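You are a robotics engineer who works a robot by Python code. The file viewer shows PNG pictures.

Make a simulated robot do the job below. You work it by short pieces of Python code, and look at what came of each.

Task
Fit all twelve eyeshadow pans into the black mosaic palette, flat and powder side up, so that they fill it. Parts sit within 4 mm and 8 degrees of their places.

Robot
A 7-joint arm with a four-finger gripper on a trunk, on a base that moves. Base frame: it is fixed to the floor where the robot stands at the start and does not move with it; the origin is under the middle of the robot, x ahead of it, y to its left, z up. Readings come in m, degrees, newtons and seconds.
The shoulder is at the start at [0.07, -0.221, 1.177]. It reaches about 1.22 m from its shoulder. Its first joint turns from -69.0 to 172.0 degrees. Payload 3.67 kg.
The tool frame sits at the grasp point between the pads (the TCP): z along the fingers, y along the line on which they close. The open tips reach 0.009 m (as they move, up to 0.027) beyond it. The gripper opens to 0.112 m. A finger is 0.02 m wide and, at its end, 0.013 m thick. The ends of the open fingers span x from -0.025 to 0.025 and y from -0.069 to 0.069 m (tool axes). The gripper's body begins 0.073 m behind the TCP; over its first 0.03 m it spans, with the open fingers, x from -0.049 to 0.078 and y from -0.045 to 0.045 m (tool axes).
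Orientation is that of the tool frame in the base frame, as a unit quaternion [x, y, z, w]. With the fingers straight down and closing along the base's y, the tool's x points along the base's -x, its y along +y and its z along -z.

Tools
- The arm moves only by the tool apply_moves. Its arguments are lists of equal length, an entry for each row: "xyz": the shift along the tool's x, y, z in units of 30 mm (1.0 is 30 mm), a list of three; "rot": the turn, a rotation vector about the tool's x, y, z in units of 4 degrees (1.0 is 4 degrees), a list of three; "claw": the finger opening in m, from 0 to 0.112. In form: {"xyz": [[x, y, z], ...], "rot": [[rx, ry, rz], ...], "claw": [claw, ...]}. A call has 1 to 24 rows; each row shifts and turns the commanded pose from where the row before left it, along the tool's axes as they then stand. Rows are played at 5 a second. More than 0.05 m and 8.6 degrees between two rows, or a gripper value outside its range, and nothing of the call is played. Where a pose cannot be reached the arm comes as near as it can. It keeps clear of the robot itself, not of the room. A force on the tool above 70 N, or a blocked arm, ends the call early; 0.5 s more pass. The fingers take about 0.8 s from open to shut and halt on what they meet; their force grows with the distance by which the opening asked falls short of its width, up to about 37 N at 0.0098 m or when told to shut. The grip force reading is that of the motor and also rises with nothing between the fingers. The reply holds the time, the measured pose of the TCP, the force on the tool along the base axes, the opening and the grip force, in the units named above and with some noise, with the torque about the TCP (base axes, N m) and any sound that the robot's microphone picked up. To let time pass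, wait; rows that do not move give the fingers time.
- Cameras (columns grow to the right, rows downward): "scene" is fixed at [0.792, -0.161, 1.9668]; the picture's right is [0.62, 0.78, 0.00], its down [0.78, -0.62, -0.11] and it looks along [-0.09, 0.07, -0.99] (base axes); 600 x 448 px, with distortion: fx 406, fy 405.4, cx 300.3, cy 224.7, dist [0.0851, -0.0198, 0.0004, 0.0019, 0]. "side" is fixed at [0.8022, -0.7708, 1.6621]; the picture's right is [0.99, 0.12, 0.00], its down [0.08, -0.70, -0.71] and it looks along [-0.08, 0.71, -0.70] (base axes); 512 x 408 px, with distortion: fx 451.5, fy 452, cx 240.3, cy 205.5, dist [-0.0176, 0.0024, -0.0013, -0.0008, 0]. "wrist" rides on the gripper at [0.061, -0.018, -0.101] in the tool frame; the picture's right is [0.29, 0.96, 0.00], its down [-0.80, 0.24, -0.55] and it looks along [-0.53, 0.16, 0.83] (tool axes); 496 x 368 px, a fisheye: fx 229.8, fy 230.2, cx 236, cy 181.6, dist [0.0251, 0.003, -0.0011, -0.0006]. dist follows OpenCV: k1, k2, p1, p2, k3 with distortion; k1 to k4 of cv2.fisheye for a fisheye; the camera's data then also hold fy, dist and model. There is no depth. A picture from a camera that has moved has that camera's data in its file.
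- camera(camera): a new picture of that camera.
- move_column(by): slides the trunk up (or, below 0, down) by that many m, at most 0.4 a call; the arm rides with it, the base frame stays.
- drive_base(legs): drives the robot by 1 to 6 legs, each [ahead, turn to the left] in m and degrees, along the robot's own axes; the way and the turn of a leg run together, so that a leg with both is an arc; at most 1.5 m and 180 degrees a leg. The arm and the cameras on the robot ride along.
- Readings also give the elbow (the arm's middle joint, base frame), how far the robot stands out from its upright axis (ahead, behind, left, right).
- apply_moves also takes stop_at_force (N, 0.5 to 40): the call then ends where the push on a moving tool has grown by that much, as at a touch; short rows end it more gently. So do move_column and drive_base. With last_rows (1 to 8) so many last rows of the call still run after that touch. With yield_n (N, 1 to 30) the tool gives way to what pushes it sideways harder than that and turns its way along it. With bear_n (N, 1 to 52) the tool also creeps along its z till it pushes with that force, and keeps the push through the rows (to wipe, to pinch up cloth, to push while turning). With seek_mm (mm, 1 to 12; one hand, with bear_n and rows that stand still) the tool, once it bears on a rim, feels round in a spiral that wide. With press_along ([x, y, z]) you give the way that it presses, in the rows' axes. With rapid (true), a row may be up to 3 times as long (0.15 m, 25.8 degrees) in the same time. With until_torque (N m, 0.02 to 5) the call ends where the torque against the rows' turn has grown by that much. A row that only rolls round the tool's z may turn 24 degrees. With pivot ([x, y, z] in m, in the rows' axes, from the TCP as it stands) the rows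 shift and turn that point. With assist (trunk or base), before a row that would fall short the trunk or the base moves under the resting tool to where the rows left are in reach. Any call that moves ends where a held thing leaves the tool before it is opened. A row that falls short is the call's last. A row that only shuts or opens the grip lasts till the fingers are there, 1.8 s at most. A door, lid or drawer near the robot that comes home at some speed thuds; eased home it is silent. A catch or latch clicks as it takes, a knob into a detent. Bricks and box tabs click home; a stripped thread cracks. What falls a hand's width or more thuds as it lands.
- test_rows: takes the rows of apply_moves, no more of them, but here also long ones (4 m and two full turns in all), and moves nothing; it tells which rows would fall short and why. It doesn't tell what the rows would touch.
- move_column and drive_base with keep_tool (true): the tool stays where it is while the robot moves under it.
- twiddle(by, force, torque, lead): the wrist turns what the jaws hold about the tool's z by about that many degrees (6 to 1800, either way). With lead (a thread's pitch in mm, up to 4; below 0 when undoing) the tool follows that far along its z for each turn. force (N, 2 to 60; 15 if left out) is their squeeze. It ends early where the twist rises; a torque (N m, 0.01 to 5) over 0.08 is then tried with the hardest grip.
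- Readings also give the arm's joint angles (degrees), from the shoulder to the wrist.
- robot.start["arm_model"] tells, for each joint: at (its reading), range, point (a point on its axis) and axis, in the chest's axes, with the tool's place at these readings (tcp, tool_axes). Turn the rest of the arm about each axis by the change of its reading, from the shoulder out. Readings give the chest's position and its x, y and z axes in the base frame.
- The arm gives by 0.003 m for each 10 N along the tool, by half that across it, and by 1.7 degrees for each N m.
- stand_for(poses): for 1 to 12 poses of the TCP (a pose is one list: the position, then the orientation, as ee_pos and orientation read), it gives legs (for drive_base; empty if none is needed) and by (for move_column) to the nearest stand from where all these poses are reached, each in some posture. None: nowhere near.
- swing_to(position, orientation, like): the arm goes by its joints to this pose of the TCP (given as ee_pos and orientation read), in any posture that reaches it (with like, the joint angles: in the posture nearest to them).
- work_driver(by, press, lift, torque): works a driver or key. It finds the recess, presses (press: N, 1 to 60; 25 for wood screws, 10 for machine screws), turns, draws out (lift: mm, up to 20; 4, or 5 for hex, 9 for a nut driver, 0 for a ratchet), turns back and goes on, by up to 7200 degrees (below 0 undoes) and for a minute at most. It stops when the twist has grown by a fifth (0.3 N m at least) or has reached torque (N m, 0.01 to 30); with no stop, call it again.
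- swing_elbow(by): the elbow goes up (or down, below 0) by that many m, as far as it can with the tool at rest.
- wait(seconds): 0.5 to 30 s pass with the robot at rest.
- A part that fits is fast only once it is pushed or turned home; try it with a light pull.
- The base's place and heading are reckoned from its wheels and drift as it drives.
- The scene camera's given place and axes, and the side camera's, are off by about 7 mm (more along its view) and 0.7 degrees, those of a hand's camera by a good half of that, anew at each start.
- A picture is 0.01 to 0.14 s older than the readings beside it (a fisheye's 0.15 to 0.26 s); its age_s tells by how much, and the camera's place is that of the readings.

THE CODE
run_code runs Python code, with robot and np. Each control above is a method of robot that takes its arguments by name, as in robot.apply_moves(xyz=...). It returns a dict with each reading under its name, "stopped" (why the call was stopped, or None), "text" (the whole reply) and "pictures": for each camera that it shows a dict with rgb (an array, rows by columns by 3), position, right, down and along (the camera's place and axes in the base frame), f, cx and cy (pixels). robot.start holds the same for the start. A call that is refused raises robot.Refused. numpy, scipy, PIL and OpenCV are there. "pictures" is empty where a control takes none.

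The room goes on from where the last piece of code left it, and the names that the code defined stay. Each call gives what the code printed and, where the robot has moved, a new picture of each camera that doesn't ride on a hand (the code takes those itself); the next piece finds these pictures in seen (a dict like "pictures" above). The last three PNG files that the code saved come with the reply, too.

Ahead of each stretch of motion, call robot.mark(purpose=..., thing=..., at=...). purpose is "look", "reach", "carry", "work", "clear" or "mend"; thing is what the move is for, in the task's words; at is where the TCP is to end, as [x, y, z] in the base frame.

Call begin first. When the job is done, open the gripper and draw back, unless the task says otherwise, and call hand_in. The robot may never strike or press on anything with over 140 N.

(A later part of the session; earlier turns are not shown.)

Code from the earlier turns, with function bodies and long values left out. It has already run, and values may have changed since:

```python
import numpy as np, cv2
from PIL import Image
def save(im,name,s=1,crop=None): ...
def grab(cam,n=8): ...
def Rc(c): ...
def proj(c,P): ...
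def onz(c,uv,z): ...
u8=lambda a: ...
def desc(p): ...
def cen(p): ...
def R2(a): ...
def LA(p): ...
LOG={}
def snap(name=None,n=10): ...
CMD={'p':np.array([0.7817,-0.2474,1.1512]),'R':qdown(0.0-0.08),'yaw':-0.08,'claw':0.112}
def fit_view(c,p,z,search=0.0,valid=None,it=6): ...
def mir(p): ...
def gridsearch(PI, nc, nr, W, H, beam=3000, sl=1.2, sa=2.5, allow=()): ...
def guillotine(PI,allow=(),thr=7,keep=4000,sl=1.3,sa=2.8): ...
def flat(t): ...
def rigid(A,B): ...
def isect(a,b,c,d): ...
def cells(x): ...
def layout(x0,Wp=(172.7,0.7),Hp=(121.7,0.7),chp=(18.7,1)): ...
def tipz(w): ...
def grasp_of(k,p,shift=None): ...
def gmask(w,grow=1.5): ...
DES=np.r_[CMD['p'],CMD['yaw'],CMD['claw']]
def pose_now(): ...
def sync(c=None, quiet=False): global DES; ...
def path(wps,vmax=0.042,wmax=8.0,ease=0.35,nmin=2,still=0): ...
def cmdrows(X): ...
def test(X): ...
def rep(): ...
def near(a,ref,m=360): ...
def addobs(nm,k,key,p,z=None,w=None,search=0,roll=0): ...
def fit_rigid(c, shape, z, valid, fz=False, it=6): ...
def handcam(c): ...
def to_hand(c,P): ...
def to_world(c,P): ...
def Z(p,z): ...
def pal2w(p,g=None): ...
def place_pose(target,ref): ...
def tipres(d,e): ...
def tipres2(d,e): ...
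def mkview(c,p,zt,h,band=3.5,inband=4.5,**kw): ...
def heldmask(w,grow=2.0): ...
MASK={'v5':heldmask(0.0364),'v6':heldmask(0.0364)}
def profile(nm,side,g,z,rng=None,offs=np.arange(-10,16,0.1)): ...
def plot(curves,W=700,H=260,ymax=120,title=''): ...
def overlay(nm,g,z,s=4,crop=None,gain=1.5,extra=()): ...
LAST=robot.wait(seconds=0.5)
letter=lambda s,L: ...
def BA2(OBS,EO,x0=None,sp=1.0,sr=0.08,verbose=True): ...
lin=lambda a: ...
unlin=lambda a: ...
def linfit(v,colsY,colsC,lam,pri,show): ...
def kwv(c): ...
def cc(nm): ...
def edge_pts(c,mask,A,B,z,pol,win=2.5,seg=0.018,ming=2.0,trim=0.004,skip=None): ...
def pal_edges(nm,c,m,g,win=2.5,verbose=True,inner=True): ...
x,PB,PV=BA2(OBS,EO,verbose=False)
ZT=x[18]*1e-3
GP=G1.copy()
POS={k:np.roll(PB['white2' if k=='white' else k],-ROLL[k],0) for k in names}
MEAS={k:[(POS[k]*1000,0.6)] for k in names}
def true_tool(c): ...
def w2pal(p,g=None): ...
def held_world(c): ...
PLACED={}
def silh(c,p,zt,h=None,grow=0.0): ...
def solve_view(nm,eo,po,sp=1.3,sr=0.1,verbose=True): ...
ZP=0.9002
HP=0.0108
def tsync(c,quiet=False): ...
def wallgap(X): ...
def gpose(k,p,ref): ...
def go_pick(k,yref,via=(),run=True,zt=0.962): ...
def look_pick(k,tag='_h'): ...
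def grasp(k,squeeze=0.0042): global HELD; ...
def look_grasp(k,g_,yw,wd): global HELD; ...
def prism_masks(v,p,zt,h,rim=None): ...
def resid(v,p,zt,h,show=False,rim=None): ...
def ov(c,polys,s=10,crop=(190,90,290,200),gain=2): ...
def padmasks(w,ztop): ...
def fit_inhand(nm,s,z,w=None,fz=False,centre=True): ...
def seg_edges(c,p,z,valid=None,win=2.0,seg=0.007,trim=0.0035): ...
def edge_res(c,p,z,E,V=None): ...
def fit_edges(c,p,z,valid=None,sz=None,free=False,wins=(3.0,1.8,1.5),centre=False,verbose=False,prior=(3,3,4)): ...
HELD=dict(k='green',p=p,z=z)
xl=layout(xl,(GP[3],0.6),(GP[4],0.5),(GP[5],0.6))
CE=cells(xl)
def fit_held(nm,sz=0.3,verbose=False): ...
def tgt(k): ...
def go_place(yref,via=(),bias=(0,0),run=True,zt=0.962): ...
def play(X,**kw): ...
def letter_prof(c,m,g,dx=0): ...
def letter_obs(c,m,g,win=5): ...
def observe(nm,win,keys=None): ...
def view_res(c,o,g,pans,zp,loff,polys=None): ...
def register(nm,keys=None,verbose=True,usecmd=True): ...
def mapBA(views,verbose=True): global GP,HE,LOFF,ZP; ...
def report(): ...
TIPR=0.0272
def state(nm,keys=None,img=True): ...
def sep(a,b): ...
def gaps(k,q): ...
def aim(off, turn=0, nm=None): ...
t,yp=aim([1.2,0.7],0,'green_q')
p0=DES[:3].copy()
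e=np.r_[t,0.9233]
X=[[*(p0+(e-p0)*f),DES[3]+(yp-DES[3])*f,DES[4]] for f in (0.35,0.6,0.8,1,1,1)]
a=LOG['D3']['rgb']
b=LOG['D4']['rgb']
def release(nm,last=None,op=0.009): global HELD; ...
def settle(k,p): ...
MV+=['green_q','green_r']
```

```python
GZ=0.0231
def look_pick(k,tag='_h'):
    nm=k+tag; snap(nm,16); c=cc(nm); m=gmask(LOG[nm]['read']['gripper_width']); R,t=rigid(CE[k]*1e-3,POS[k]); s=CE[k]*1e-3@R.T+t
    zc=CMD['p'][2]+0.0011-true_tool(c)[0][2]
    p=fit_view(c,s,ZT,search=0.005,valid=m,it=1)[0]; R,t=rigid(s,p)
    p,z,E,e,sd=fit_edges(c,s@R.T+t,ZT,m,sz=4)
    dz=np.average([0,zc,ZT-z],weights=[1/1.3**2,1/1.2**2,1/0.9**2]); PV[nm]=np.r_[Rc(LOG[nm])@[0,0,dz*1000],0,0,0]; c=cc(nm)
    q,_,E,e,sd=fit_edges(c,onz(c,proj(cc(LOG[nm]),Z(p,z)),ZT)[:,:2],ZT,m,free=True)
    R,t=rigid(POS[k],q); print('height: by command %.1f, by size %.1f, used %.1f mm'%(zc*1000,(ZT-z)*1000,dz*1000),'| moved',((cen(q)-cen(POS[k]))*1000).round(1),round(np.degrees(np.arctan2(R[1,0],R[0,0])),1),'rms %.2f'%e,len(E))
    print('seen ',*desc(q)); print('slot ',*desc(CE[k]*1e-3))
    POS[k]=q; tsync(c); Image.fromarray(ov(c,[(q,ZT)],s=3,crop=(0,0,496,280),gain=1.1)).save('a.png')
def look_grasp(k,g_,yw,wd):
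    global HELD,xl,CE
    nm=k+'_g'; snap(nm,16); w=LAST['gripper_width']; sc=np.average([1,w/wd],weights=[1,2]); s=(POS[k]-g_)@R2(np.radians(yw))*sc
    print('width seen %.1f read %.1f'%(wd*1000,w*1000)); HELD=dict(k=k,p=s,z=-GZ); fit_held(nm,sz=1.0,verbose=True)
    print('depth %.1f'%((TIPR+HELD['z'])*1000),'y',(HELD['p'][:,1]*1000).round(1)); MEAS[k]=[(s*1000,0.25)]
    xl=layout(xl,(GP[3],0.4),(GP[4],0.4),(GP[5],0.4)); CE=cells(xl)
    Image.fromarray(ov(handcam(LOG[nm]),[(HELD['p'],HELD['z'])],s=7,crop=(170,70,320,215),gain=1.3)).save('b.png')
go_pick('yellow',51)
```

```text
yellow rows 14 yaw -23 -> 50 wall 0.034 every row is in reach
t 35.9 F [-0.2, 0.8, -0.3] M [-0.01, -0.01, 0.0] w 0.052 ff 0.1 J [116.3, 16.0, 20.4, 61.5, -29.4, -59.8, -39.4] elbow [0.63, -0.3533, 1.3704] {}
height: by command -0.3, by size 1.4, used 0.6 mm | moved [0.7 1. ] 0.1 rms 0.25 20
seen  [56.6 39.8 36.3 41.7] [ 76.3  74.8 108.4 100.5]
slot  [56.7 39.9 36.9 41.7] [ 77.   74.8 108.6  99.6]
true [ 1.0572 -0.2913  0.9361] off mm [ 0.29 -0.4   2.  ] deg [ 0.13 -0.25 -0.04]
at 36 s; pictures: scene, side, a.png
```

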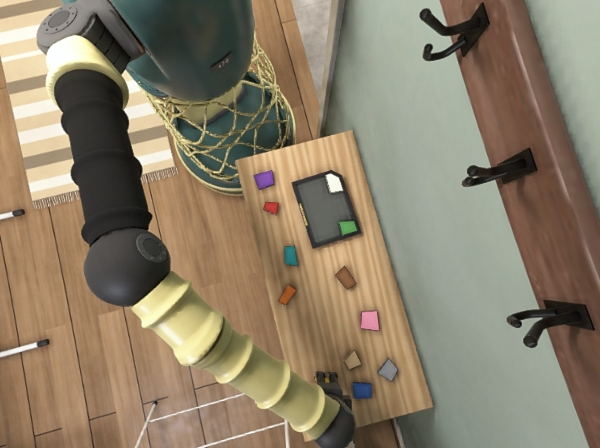

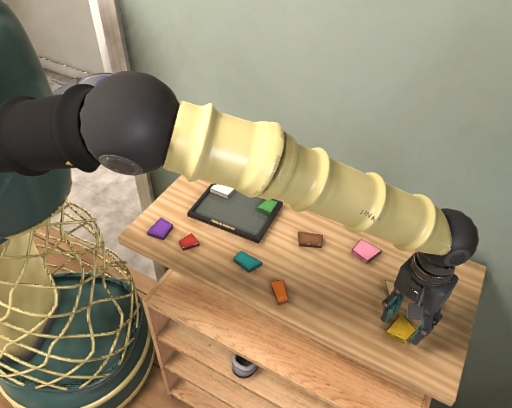

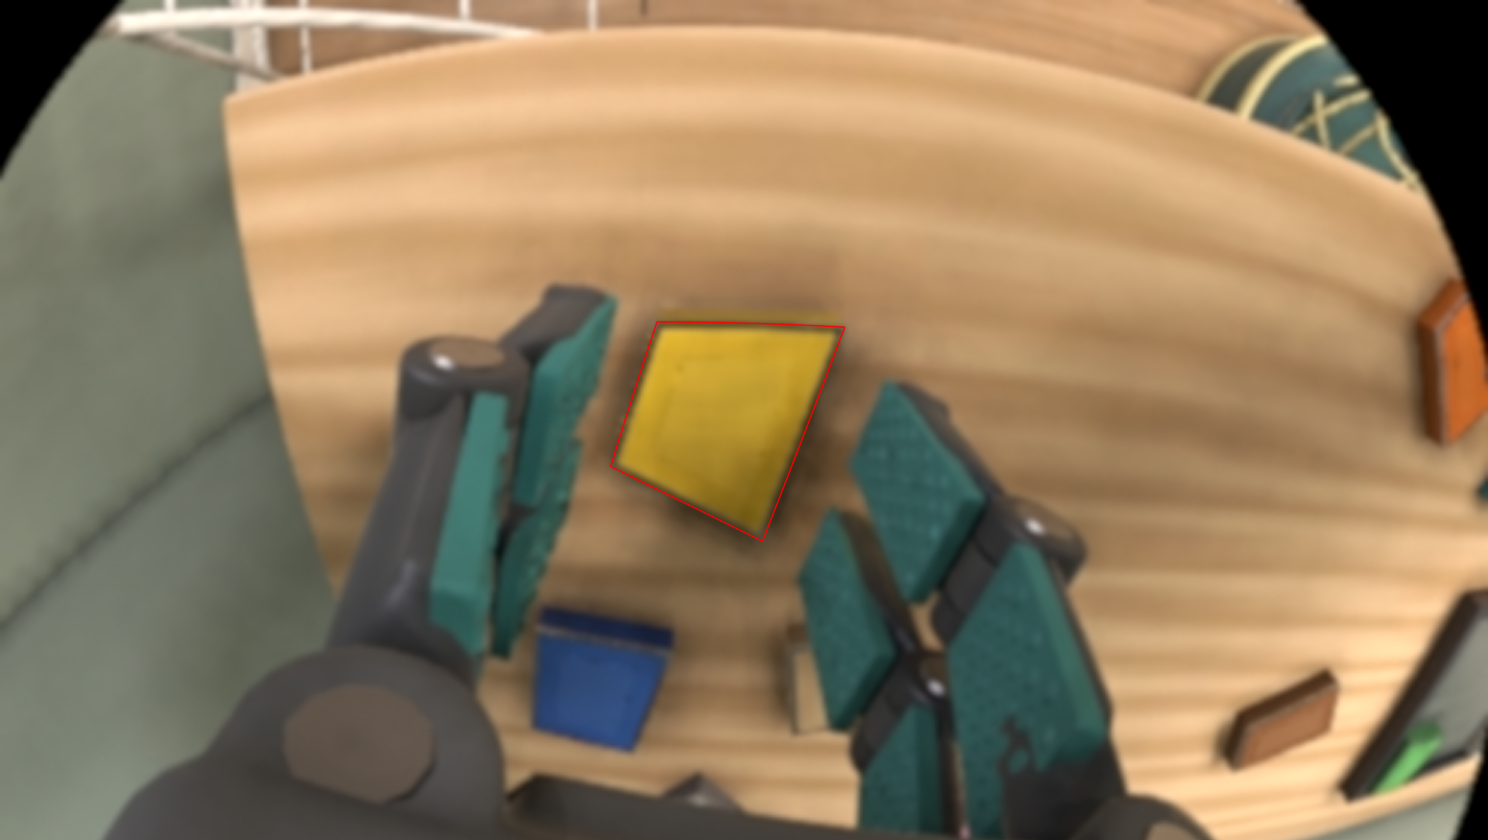

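```python
grasp('yellow')
assert 0.0025<TIPR+HELD['z']<0.0065 and LAST['finger_force']>8
go_place(-21,bias=(-0.8,-0.6)); state('yellow_p')
```

```text
t 37.9 F [-0.1, 0.0, 1.0] M [0.0, 0.02, -0.01] w 0.0412 ff 16.5 J [114.7, 15.9, 20.3, 61.1, -29.4, -58.6, -40.0] elbow [0.6344, -0.353, 1.3538] {}
width seen 40.5 read 41.2
  edge 0 -0.4(0.4) -0.3(0.4) -0.1(0.2) -0.0(0.2) -0.1(0.3) -0.2(0.3) 0.1(0.2)
  edge 1 0.1(0.2) 0.3(0.2) 0.0(0.2) -0.1(0.2)
  edge 2 -0.1(0.2) -0.1(0.2) -0.1(0.2) 0.0(0.2)
  edge 3 -0.0(0.2) 0.1(0.2) -0.1(0.2) 0.0(0.3) 0.2(0.3)
held: moved mm [-0.15 -0.29] deg 0.36 top -24.9 rms 0.60 sd [0.12 0.06 0.22 0.24] 20
depth 2.3 y [ 20.4  20.  -18.8 -20.7]
layout rms 0.41 [173.13 120.54  17.95   0.67   0.64  86.36  76.02  32.1   47.98  58.2   84.01 142.81  53.14  94.86 132.76  30.49  74.61 124.39  24.32  78.54 114.73  51.85
  88.27 133.39  58.63  83.41 138.03]
Traceback (most recent call last):
  File "code69", line 3, in <module>
    assert 0.0025<TIPR+HELD['z']<0.0065 and LAST['finger_force']>8
           ^^^^^^^^^^^^^^^^^^^^^^^^^^^^^^^^^^^^^^^^^^^^^^^^^^^^^^^
AssertionError
at 38 s; pictures: scene, side, b.png
```

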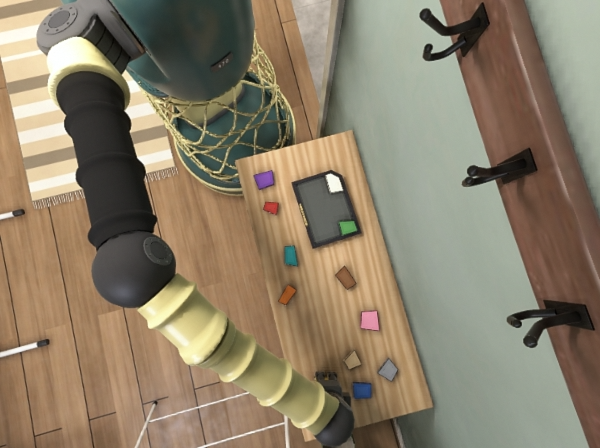

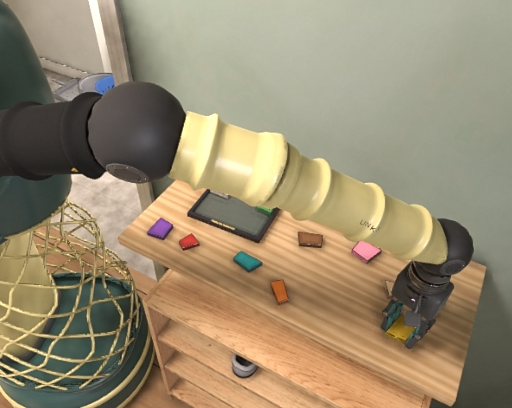

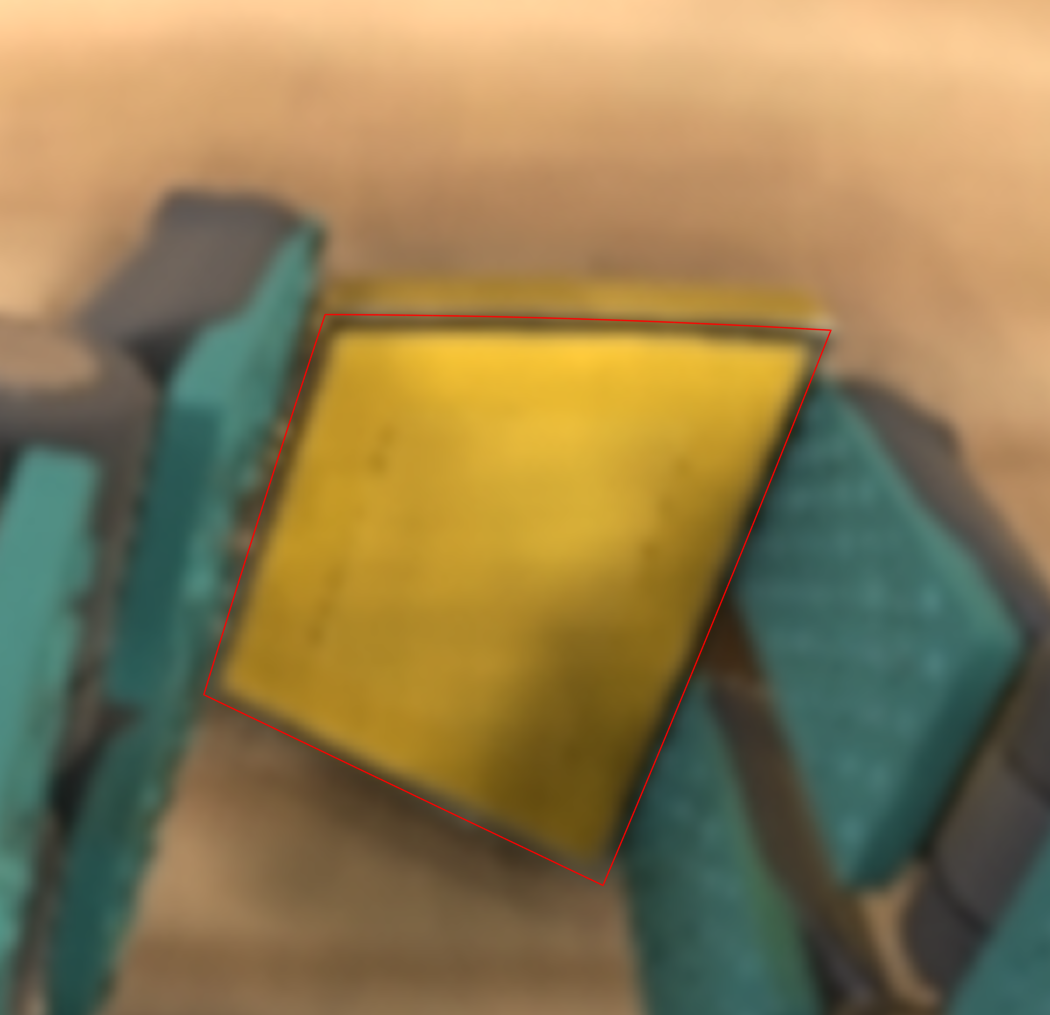

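```python
def look_grasp(k,g_,yw,wd,new=True):
    global HELD,xl,CE
    nm=k+'_g'
    if new: snap(nm,16)
    w=LAST['gripper_width']; sc=np.average([1,(w-0.00035)/wd],weights=[3,2]); s=(POS[k]-g_)@R2(np.radians(yw))*sc
    print('width seen %.1f read %.1f'%(wd*1000,w*1000)); HELD=dict(k=k,p=s,z=-GZ); fit_held(nm,sz=1.0)
    print('depth %.1f'%((TIPR+HELD['z'])*1000),'y',(HELD['p'][:,1]*1000).round(1)); MEAS[k]=[(s*1000,0.25)]
    xl=layout(xl,(GP[3],0.4),(GP[4],0.4),(GP[5],0.4)); CE=cells(xl)
    Image.fromarray(ov(handcam(LOG[nm]),[(HELD['p'],HELD['z'])],s=5,crop=(170,70,320,215),gain=1.3)).save('b.png')
look_grasp('yellow',*gpose('yellow',POS['yellow'],50),new=False)
assert 0.0025<TIPR+HELD['z']<0.0065
go_place(-21,bias=(-0.8,-0.6)); state('yellow_p')
```

```text
width seen 40.5 read 41.2
held: moved mm [-0.61 -0.44] deg 0.39 top -23.9 rms 0.59 sd [0.12 0.05 0.22 0.23] 20
depth 3.3 y [ 20.1  19.7 -18.8 -20.6]
layout rms 0.39 [173.11 120.56  17.95   0.7    0.66  86.38  76.14  32.1   48.04  58.25  84.27 142.7   53.19  95.04 132.69  30.47  74.6  124.38  24.3   78.55 114.73  51.84
  88.26 133.38  58.63  83.41 138.03]
yellow rows 15 yaw 51 -> -21 wall 0.042 every row is in reach
t 41.5 F [0.1, 0.1, 0.2] M [0.03, 0.02, 0.01] w 0.0412 ff 16.1 J [143.4, -14.6, 18.6, 110.8, -0.2, -30.3, 44.6] elbow [0.4871, -0.0783, 1.5574] {}
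held: moved mm [-0.06 -0.08] deg -0.18 top -23.8 rms 0.52 sd [0.1  0.05 0.21 0.18] 20
yellow_p shift [-1.2   1.11  1.22] turn [-0.03 -0.01 -0.02] sd [0.28 0.26 0.17] rms 0.72 {'0o': 4, '0i': 3, '1o': 1, '2o': 1, '3o': 1} let 1 {'white': 10, 'green': 5}
true [0.7377 0.0281 0.9408] off mm [-1.53  0.57  3.1 ] deg [-0.16  0.09  0.11]
yellow off [-2.94 -0.46] turn -0.07 bottom over floor 17.5 tips over pans 14.1 gaps {'B': 1.1, 'green': 4.4}
at 42 s; pictures: scene, side, b.png, a.png
```

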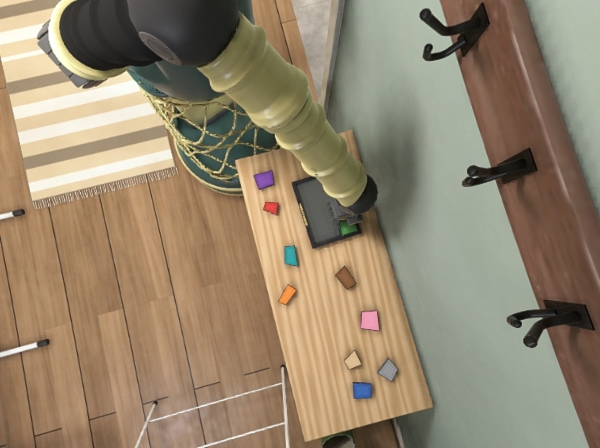

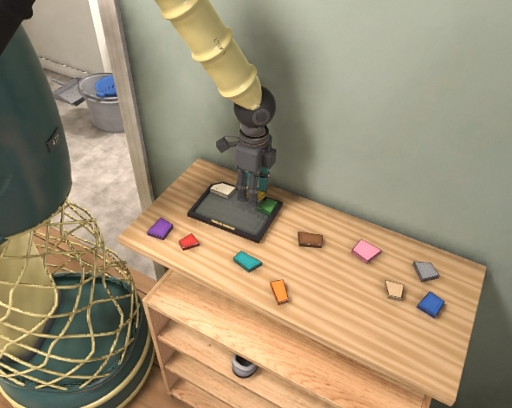

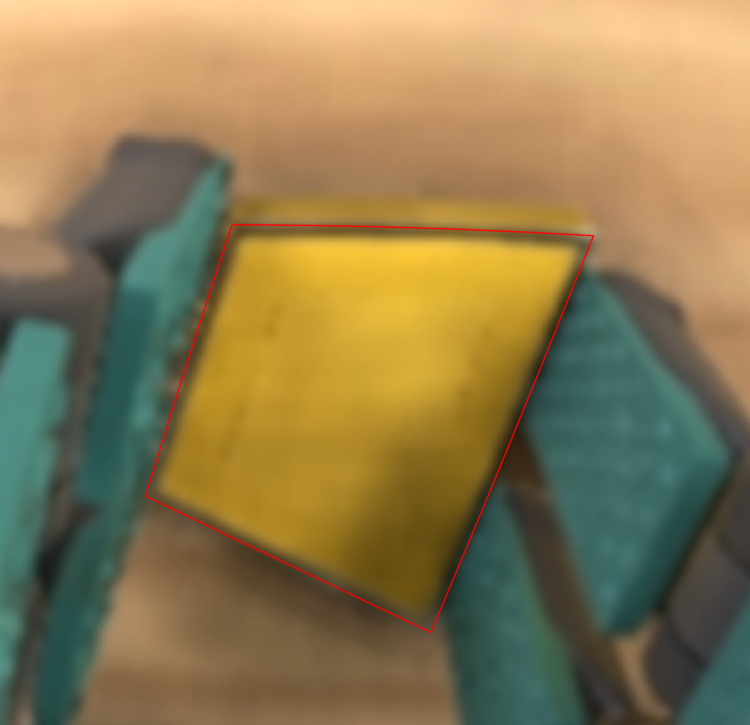

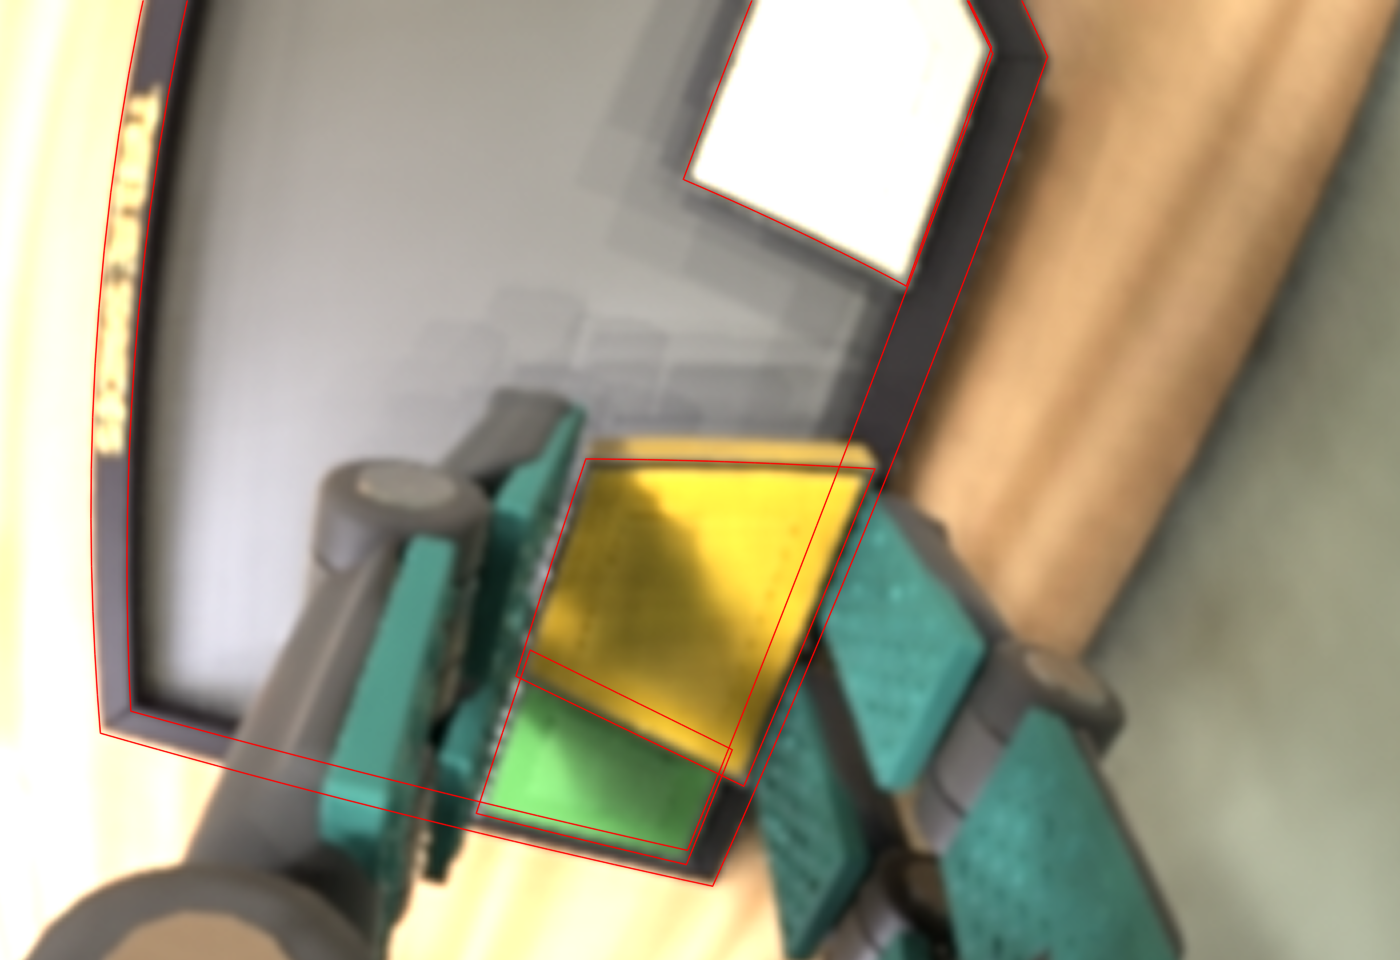

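```python
_seg=seg_edges
def seg_edges(c,p,z,valid=None,win=2.0,seg=0.007,trim=0.0035):
    E=_seg(c,p,z,valid,win,seg,trim); m=proj(c,np.r_[cen(p),z])
    for e in E:     # an overexposed powder face blooms outward
        d=m-e['uv']; u=np.round(e['uv']+d/np.linalg.norm(d)*4).astype(int)
        if 0<=u[1]<368 and 0<=u[0]<496 and (c['rgb'][u[1],u[0]]>250).sum()>=2: e['sd']=np.hypot(e['sd'],0.7)
    return E
def lower(nm,off,turn=0,clear=0.0008,new=None):
    k=HELD['k']; t,yp=aim(off,turn,nm); zl=ZP+TIPR+clear; z1=ZP+HP-HELD['z']+0.002; cl=DES[4]; p0=DES.copy()
    z1=min(z1,p0[2]-0.001)
    X=[[*(p0[:2]+(t-p0[:2])*0.6),(p0[2]+z1)/2,p0[3]+(yp-p0[3])*0.6,cl]]+[[*t,z,yp,cl] for z in np.linspace(z1,zl,int(np.ceil((z1-zl)/0.0016))+1)]+[[*t,zl,yp,cl]]
    robot.mark(purpose='carry',thing=k+' eyeshadow pan',at=[*t,zl]); play(X,stop_at_force=3); rep(); new=new or k+'_q'; snap(new,16); state(new)
register('yellow_p'); MV.append('yellow_p'); mapBA(MV); report(); state('yellow_p',img=False)
lower('yellow_p',[-0.2,-0.3])
```

```text
yellow_p shift [-1.18  1.11  1.21] turn [-0.03 -0.01 -0.02] sd [0.28 0.26 0.17] rms 0.73 {'0o': 4, '0i': 3, '1o': 1, '2o': 1, '3o': 1} let 1 {'white': 10, 'green': 5}
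map rms 0.41 [700.3    0.14 -20.74 172.98 120.41  17.76   8.15 894.87 899.8   -0.69   0.03  -0.03  -0.03] sd [0.44 0.29 0.26 0.1  0.27 0.37]
  white   off [ 0.35 -1.2 ] turn 0.3;  green   off [0.09 0.13] turn -0.7;
held: moved mm [ 0.03 -0.08] deg 0.03 top -23.8 rms 0.52 sd [0.1  0.05 0.21 0.18] 20
yellow_p shift [-1.03  1.18  1.04] turn [-0.03 -0.   -0.  ] sd [0.24 0.24 0.16] rms 0.46 {'0o': 4, '0i': 3, '1o': 1, '2o': 1, '3o': 1} let 1 {'white': 10, 'green': 5}
true [0.7378 0.0281 0.9406] off mm [-1.36  0.6   2.91] deg [-0.15  0.1   0.13]
yellow off [-2.83 -0.5 ] turn -0.05 bottom over floor 17.0 tips over pans 13.6 gaps {'B': 1.1, 'green': 3.9}
t 43.5 F [-0.1, 0.1, -0.1] M [-0.01, 0.01, -0.02] w 0.0412 ff 16.4 J [142.1, -14.9, 18.2, 110.5, -0.2, -29.3, 44.5] elbow [0.4958, -0.0758, 1.552] {}
held: moved mm [0.02 0.  ] deg 0.06 top -23.8 rms 0.51 sd [0.09 0.05 0.2  0.18] 20
yellow_q shift [2.23 1.24 1.23] turn [-0.04  0.03  0.03] sd [0.21 0.23 0.18] rms 0.53 {'0o': 4, '0i': 3, '1o': 1, '2o': 1} let 1 {'white': 8, 'green': 5}
true [0.7415 0.0268 0.9281] off mm [-0.23  0.04  3.21] deg [-0.27  0.06  0.1 ]
yellow off [ 1.1  -0.45] turn 0.04 bottom over floor 4.5 tips over pans 1.1 gaps {'B': 1.0, 'green': 0.1}
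at 44 s; pictures: scene, side, a.png
```

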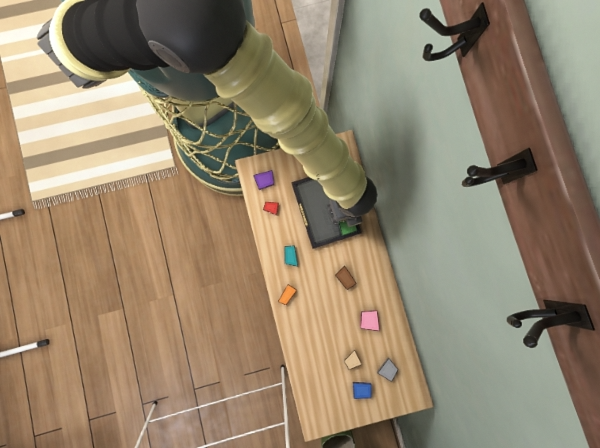

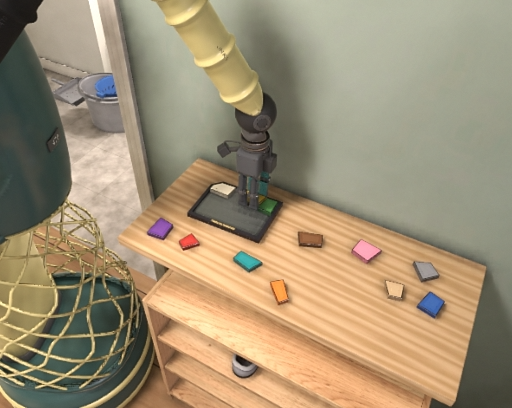

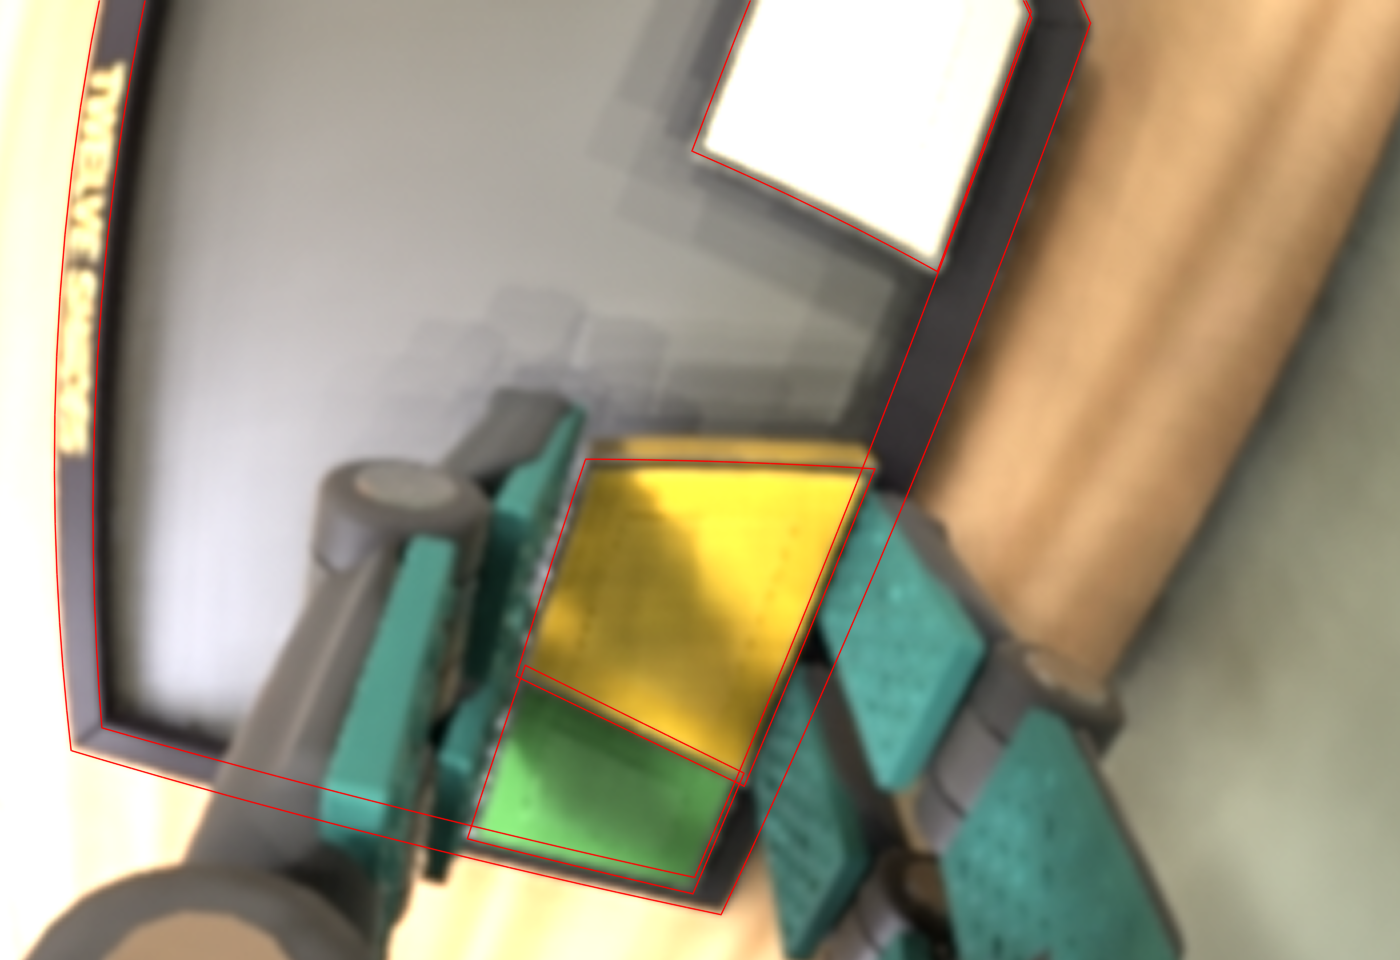

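```python
MV.append('yellow_q'); release('yellow_q')
```

```text
t 44.5 F [0.1, 0.9, 0.2] M [0.02, -0.01, -0.01] w 0.0504 ff 0.1 J [142.0, -14.8, 18.2, 110.6, -0.2, -29.0, 44.4] elbow [0.4957, -0.0759, 1.5491] {}
yellow_s shift [2.   2.15 0.91] turn [-0.03  0.03  0.05] sd [0.2  0.22 0.17] rms 0.52 {'0o': 4, '0i': 3, '1o': 2, '2o': 1} let 1 {'white': 8, 'green': 11}
yellow top height off seat -0.5 (sd 0.2) rms 0.61 20
  moved on release [-0.23 -0.5 ] 0.64 deg rms 0.73
map rms 0.44 [700.23   0.28 -20.75 172.93 120.53  17.83   8.16 894.85 899.77  -0.7    0.05  -0.01  -0.03] sd [0.41 0.28 0.26 0.09 0.26 0.32]
  white   off [ 0.35 -1.27] turn 0.4;  green   off [0.24 0.  ] turn -0.7;  yellow  off [ 0.95 -0.99] turn 0.7;
{'B': 1.3, 'green': 0.1}
true [0.7411 0.0266 0.9273] off mm [-0.57 -0.19  2.44] deg [ 0.1  -0.09  0.07]
at 45 s; pictures: scene, side, a.png
```

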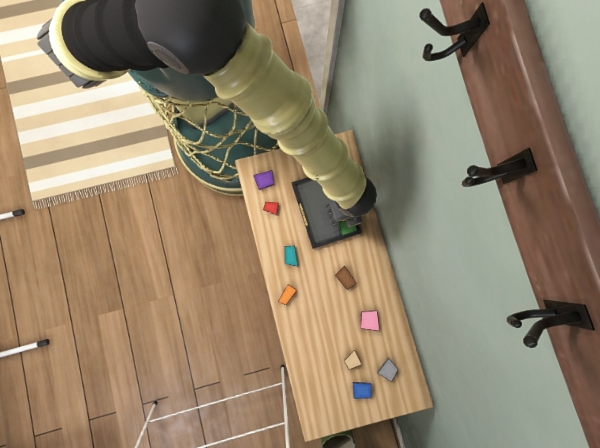

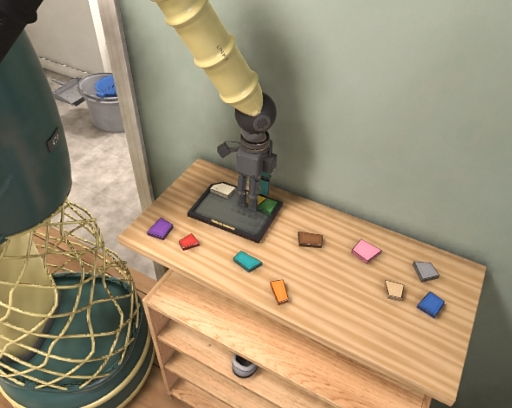

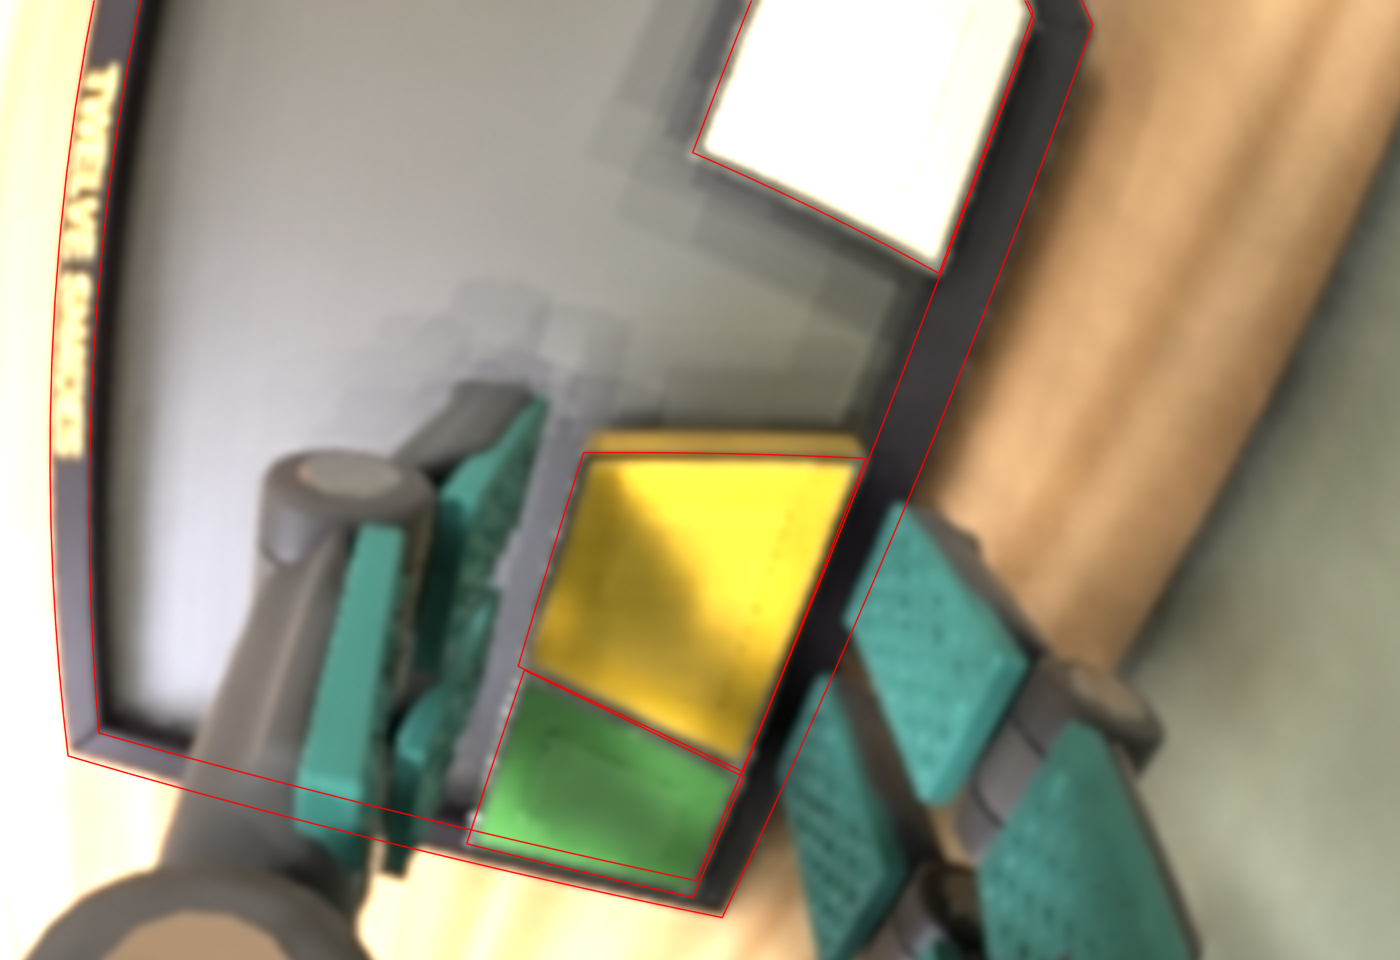

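```python
path.__defaults__=(0.044,8.4,0.35,2,0)
go_pick('tan',-12)
```

```text
tan rows 12 yaw -21 -> -12 wall 0.037 every row is in reach
t 47.3 F [0.1, 0.0, 0.8] M [0.0, 0.0, 0.04] w 0.0504 ff 0.1 J [118.1, 3.4, 8.9, 62.3, -11.2, -56.5, 20.0] elbow [0.6357, -0.2478, 1.3901] {}
height: by command -1.0, by size -1.6, used -1.1 mm | moved [-1.6  1.1] -0.4 rms 0.28 14
seen  [25.  36.1 40.7 39.4] [106.3  97.3  85.5  70.9]
slot  [24.9 36.3 40.2 39.8] [105.1  97.7  85.7  71.5]
true [ 1.0556 -0.1997  0.9341] off mm [ 0.09 -0.15  1.02] deg [ 0.23 -0.18 -0.25]
at 47 s; pictures: scene, side, a.png
```

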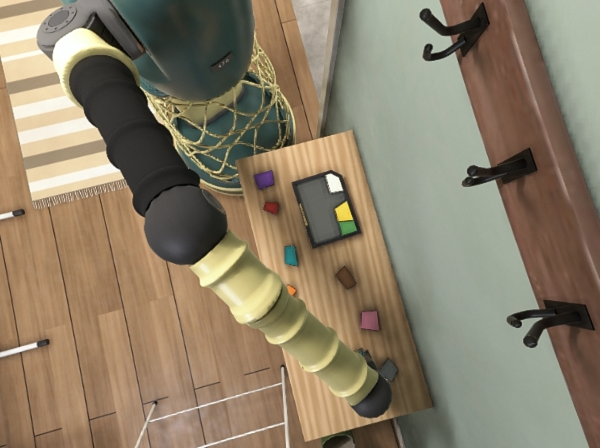

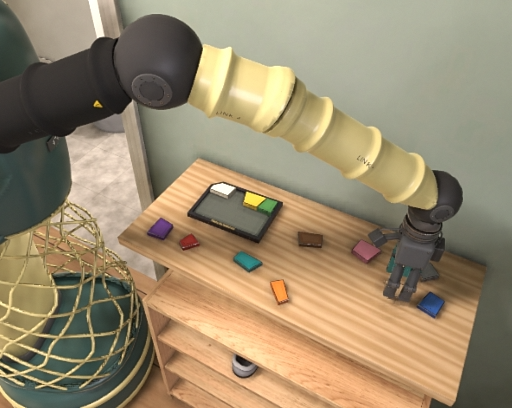

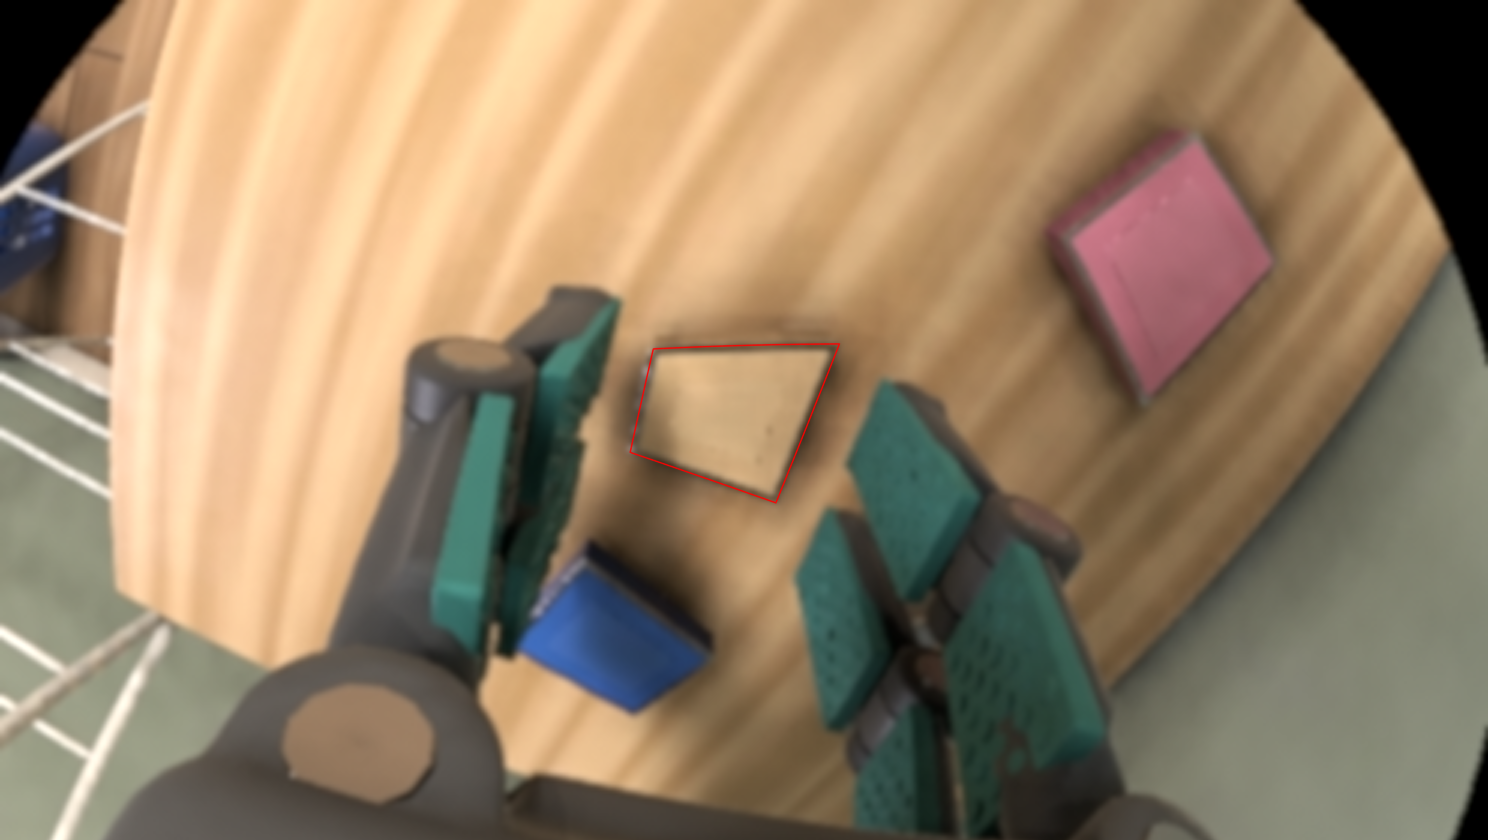

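```python
grasp('tan')
assert 0.0025<TIPR+HELD['z']<0.0065 and LAST['finger_force']>8
go_place(156,bias=(0.6,-1.5)); state('tan_p')
```

```text
t 50.1 F [0.2, 0.7, 3.0] M [0.01, 0.02, 0.0] w 0.038 ff 15.2 J [117.1, 3.3, 8.8, 62.8, -11.2, -54.9, 20.0] elbow [0.6394, -0.2464, 1.3828] {}
width seen 37.2 read 38.0
held: moved mm [ 0.69 -0.42] deg -0.34 top -24.5 rms 0.36 sd [0.16 0.09 0.32 0.33] 13
depth 2.7 y [-19.1 -18.   18.2  18.4]
layout rms 0.35 [172.97 120.44  17.93   0.63   0.66  86.32  76.11  32.13  48.04  58.13  84.35 142.69  53.09  95.37 132.73  30.49  74.54 124.23  24.35  78.49 114.63  51.84
  88.16 133.23  58.62  83.32 137.87]
tan rows 23 yaw -13 -> 156 wall 0.044 every row is in reach
t 55.2 F [-0.9, -0.3, 0.5] M [0.02, 0.01, -0.01] w 0.038 ff 14.9 J [130.3, 9.7, 42.3, 114.8, -57.9, -44.7, -82.5] elbow [0.5733, -0.285, 1.4907] {}
held: moved mm [0.01 0.01] deg -0.03 top -24.3 rms 0.57 sd [0.14 0.08 0.36 0.25] 13
tan_p shift [-0.49  0.37  0.3 ] turn [0.11 0.07 0.03] sd [0.23 0.22 0.18] rms 0.64 {'0o': 3, '0i': 2, '1o': 3, '3o': 1, '4o': 2, '4i': 1} let 1 {'white': 9, 'green': 7, 'yellow': 14}
true [0.7016 0.0414 0.9414] off mm [-1.08 -0.06  1.83] deg [-0.03  0.09 -0.23]
tan off [-0.6  -1.87] turn -0.26 bottom over floor 17.3 tips over pans 14.4 gaps {'B': 2.5, 'white': 0.2, 'yellow': 2.6}
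at 55 s; pictures: scene, side, b.png, a.png
```

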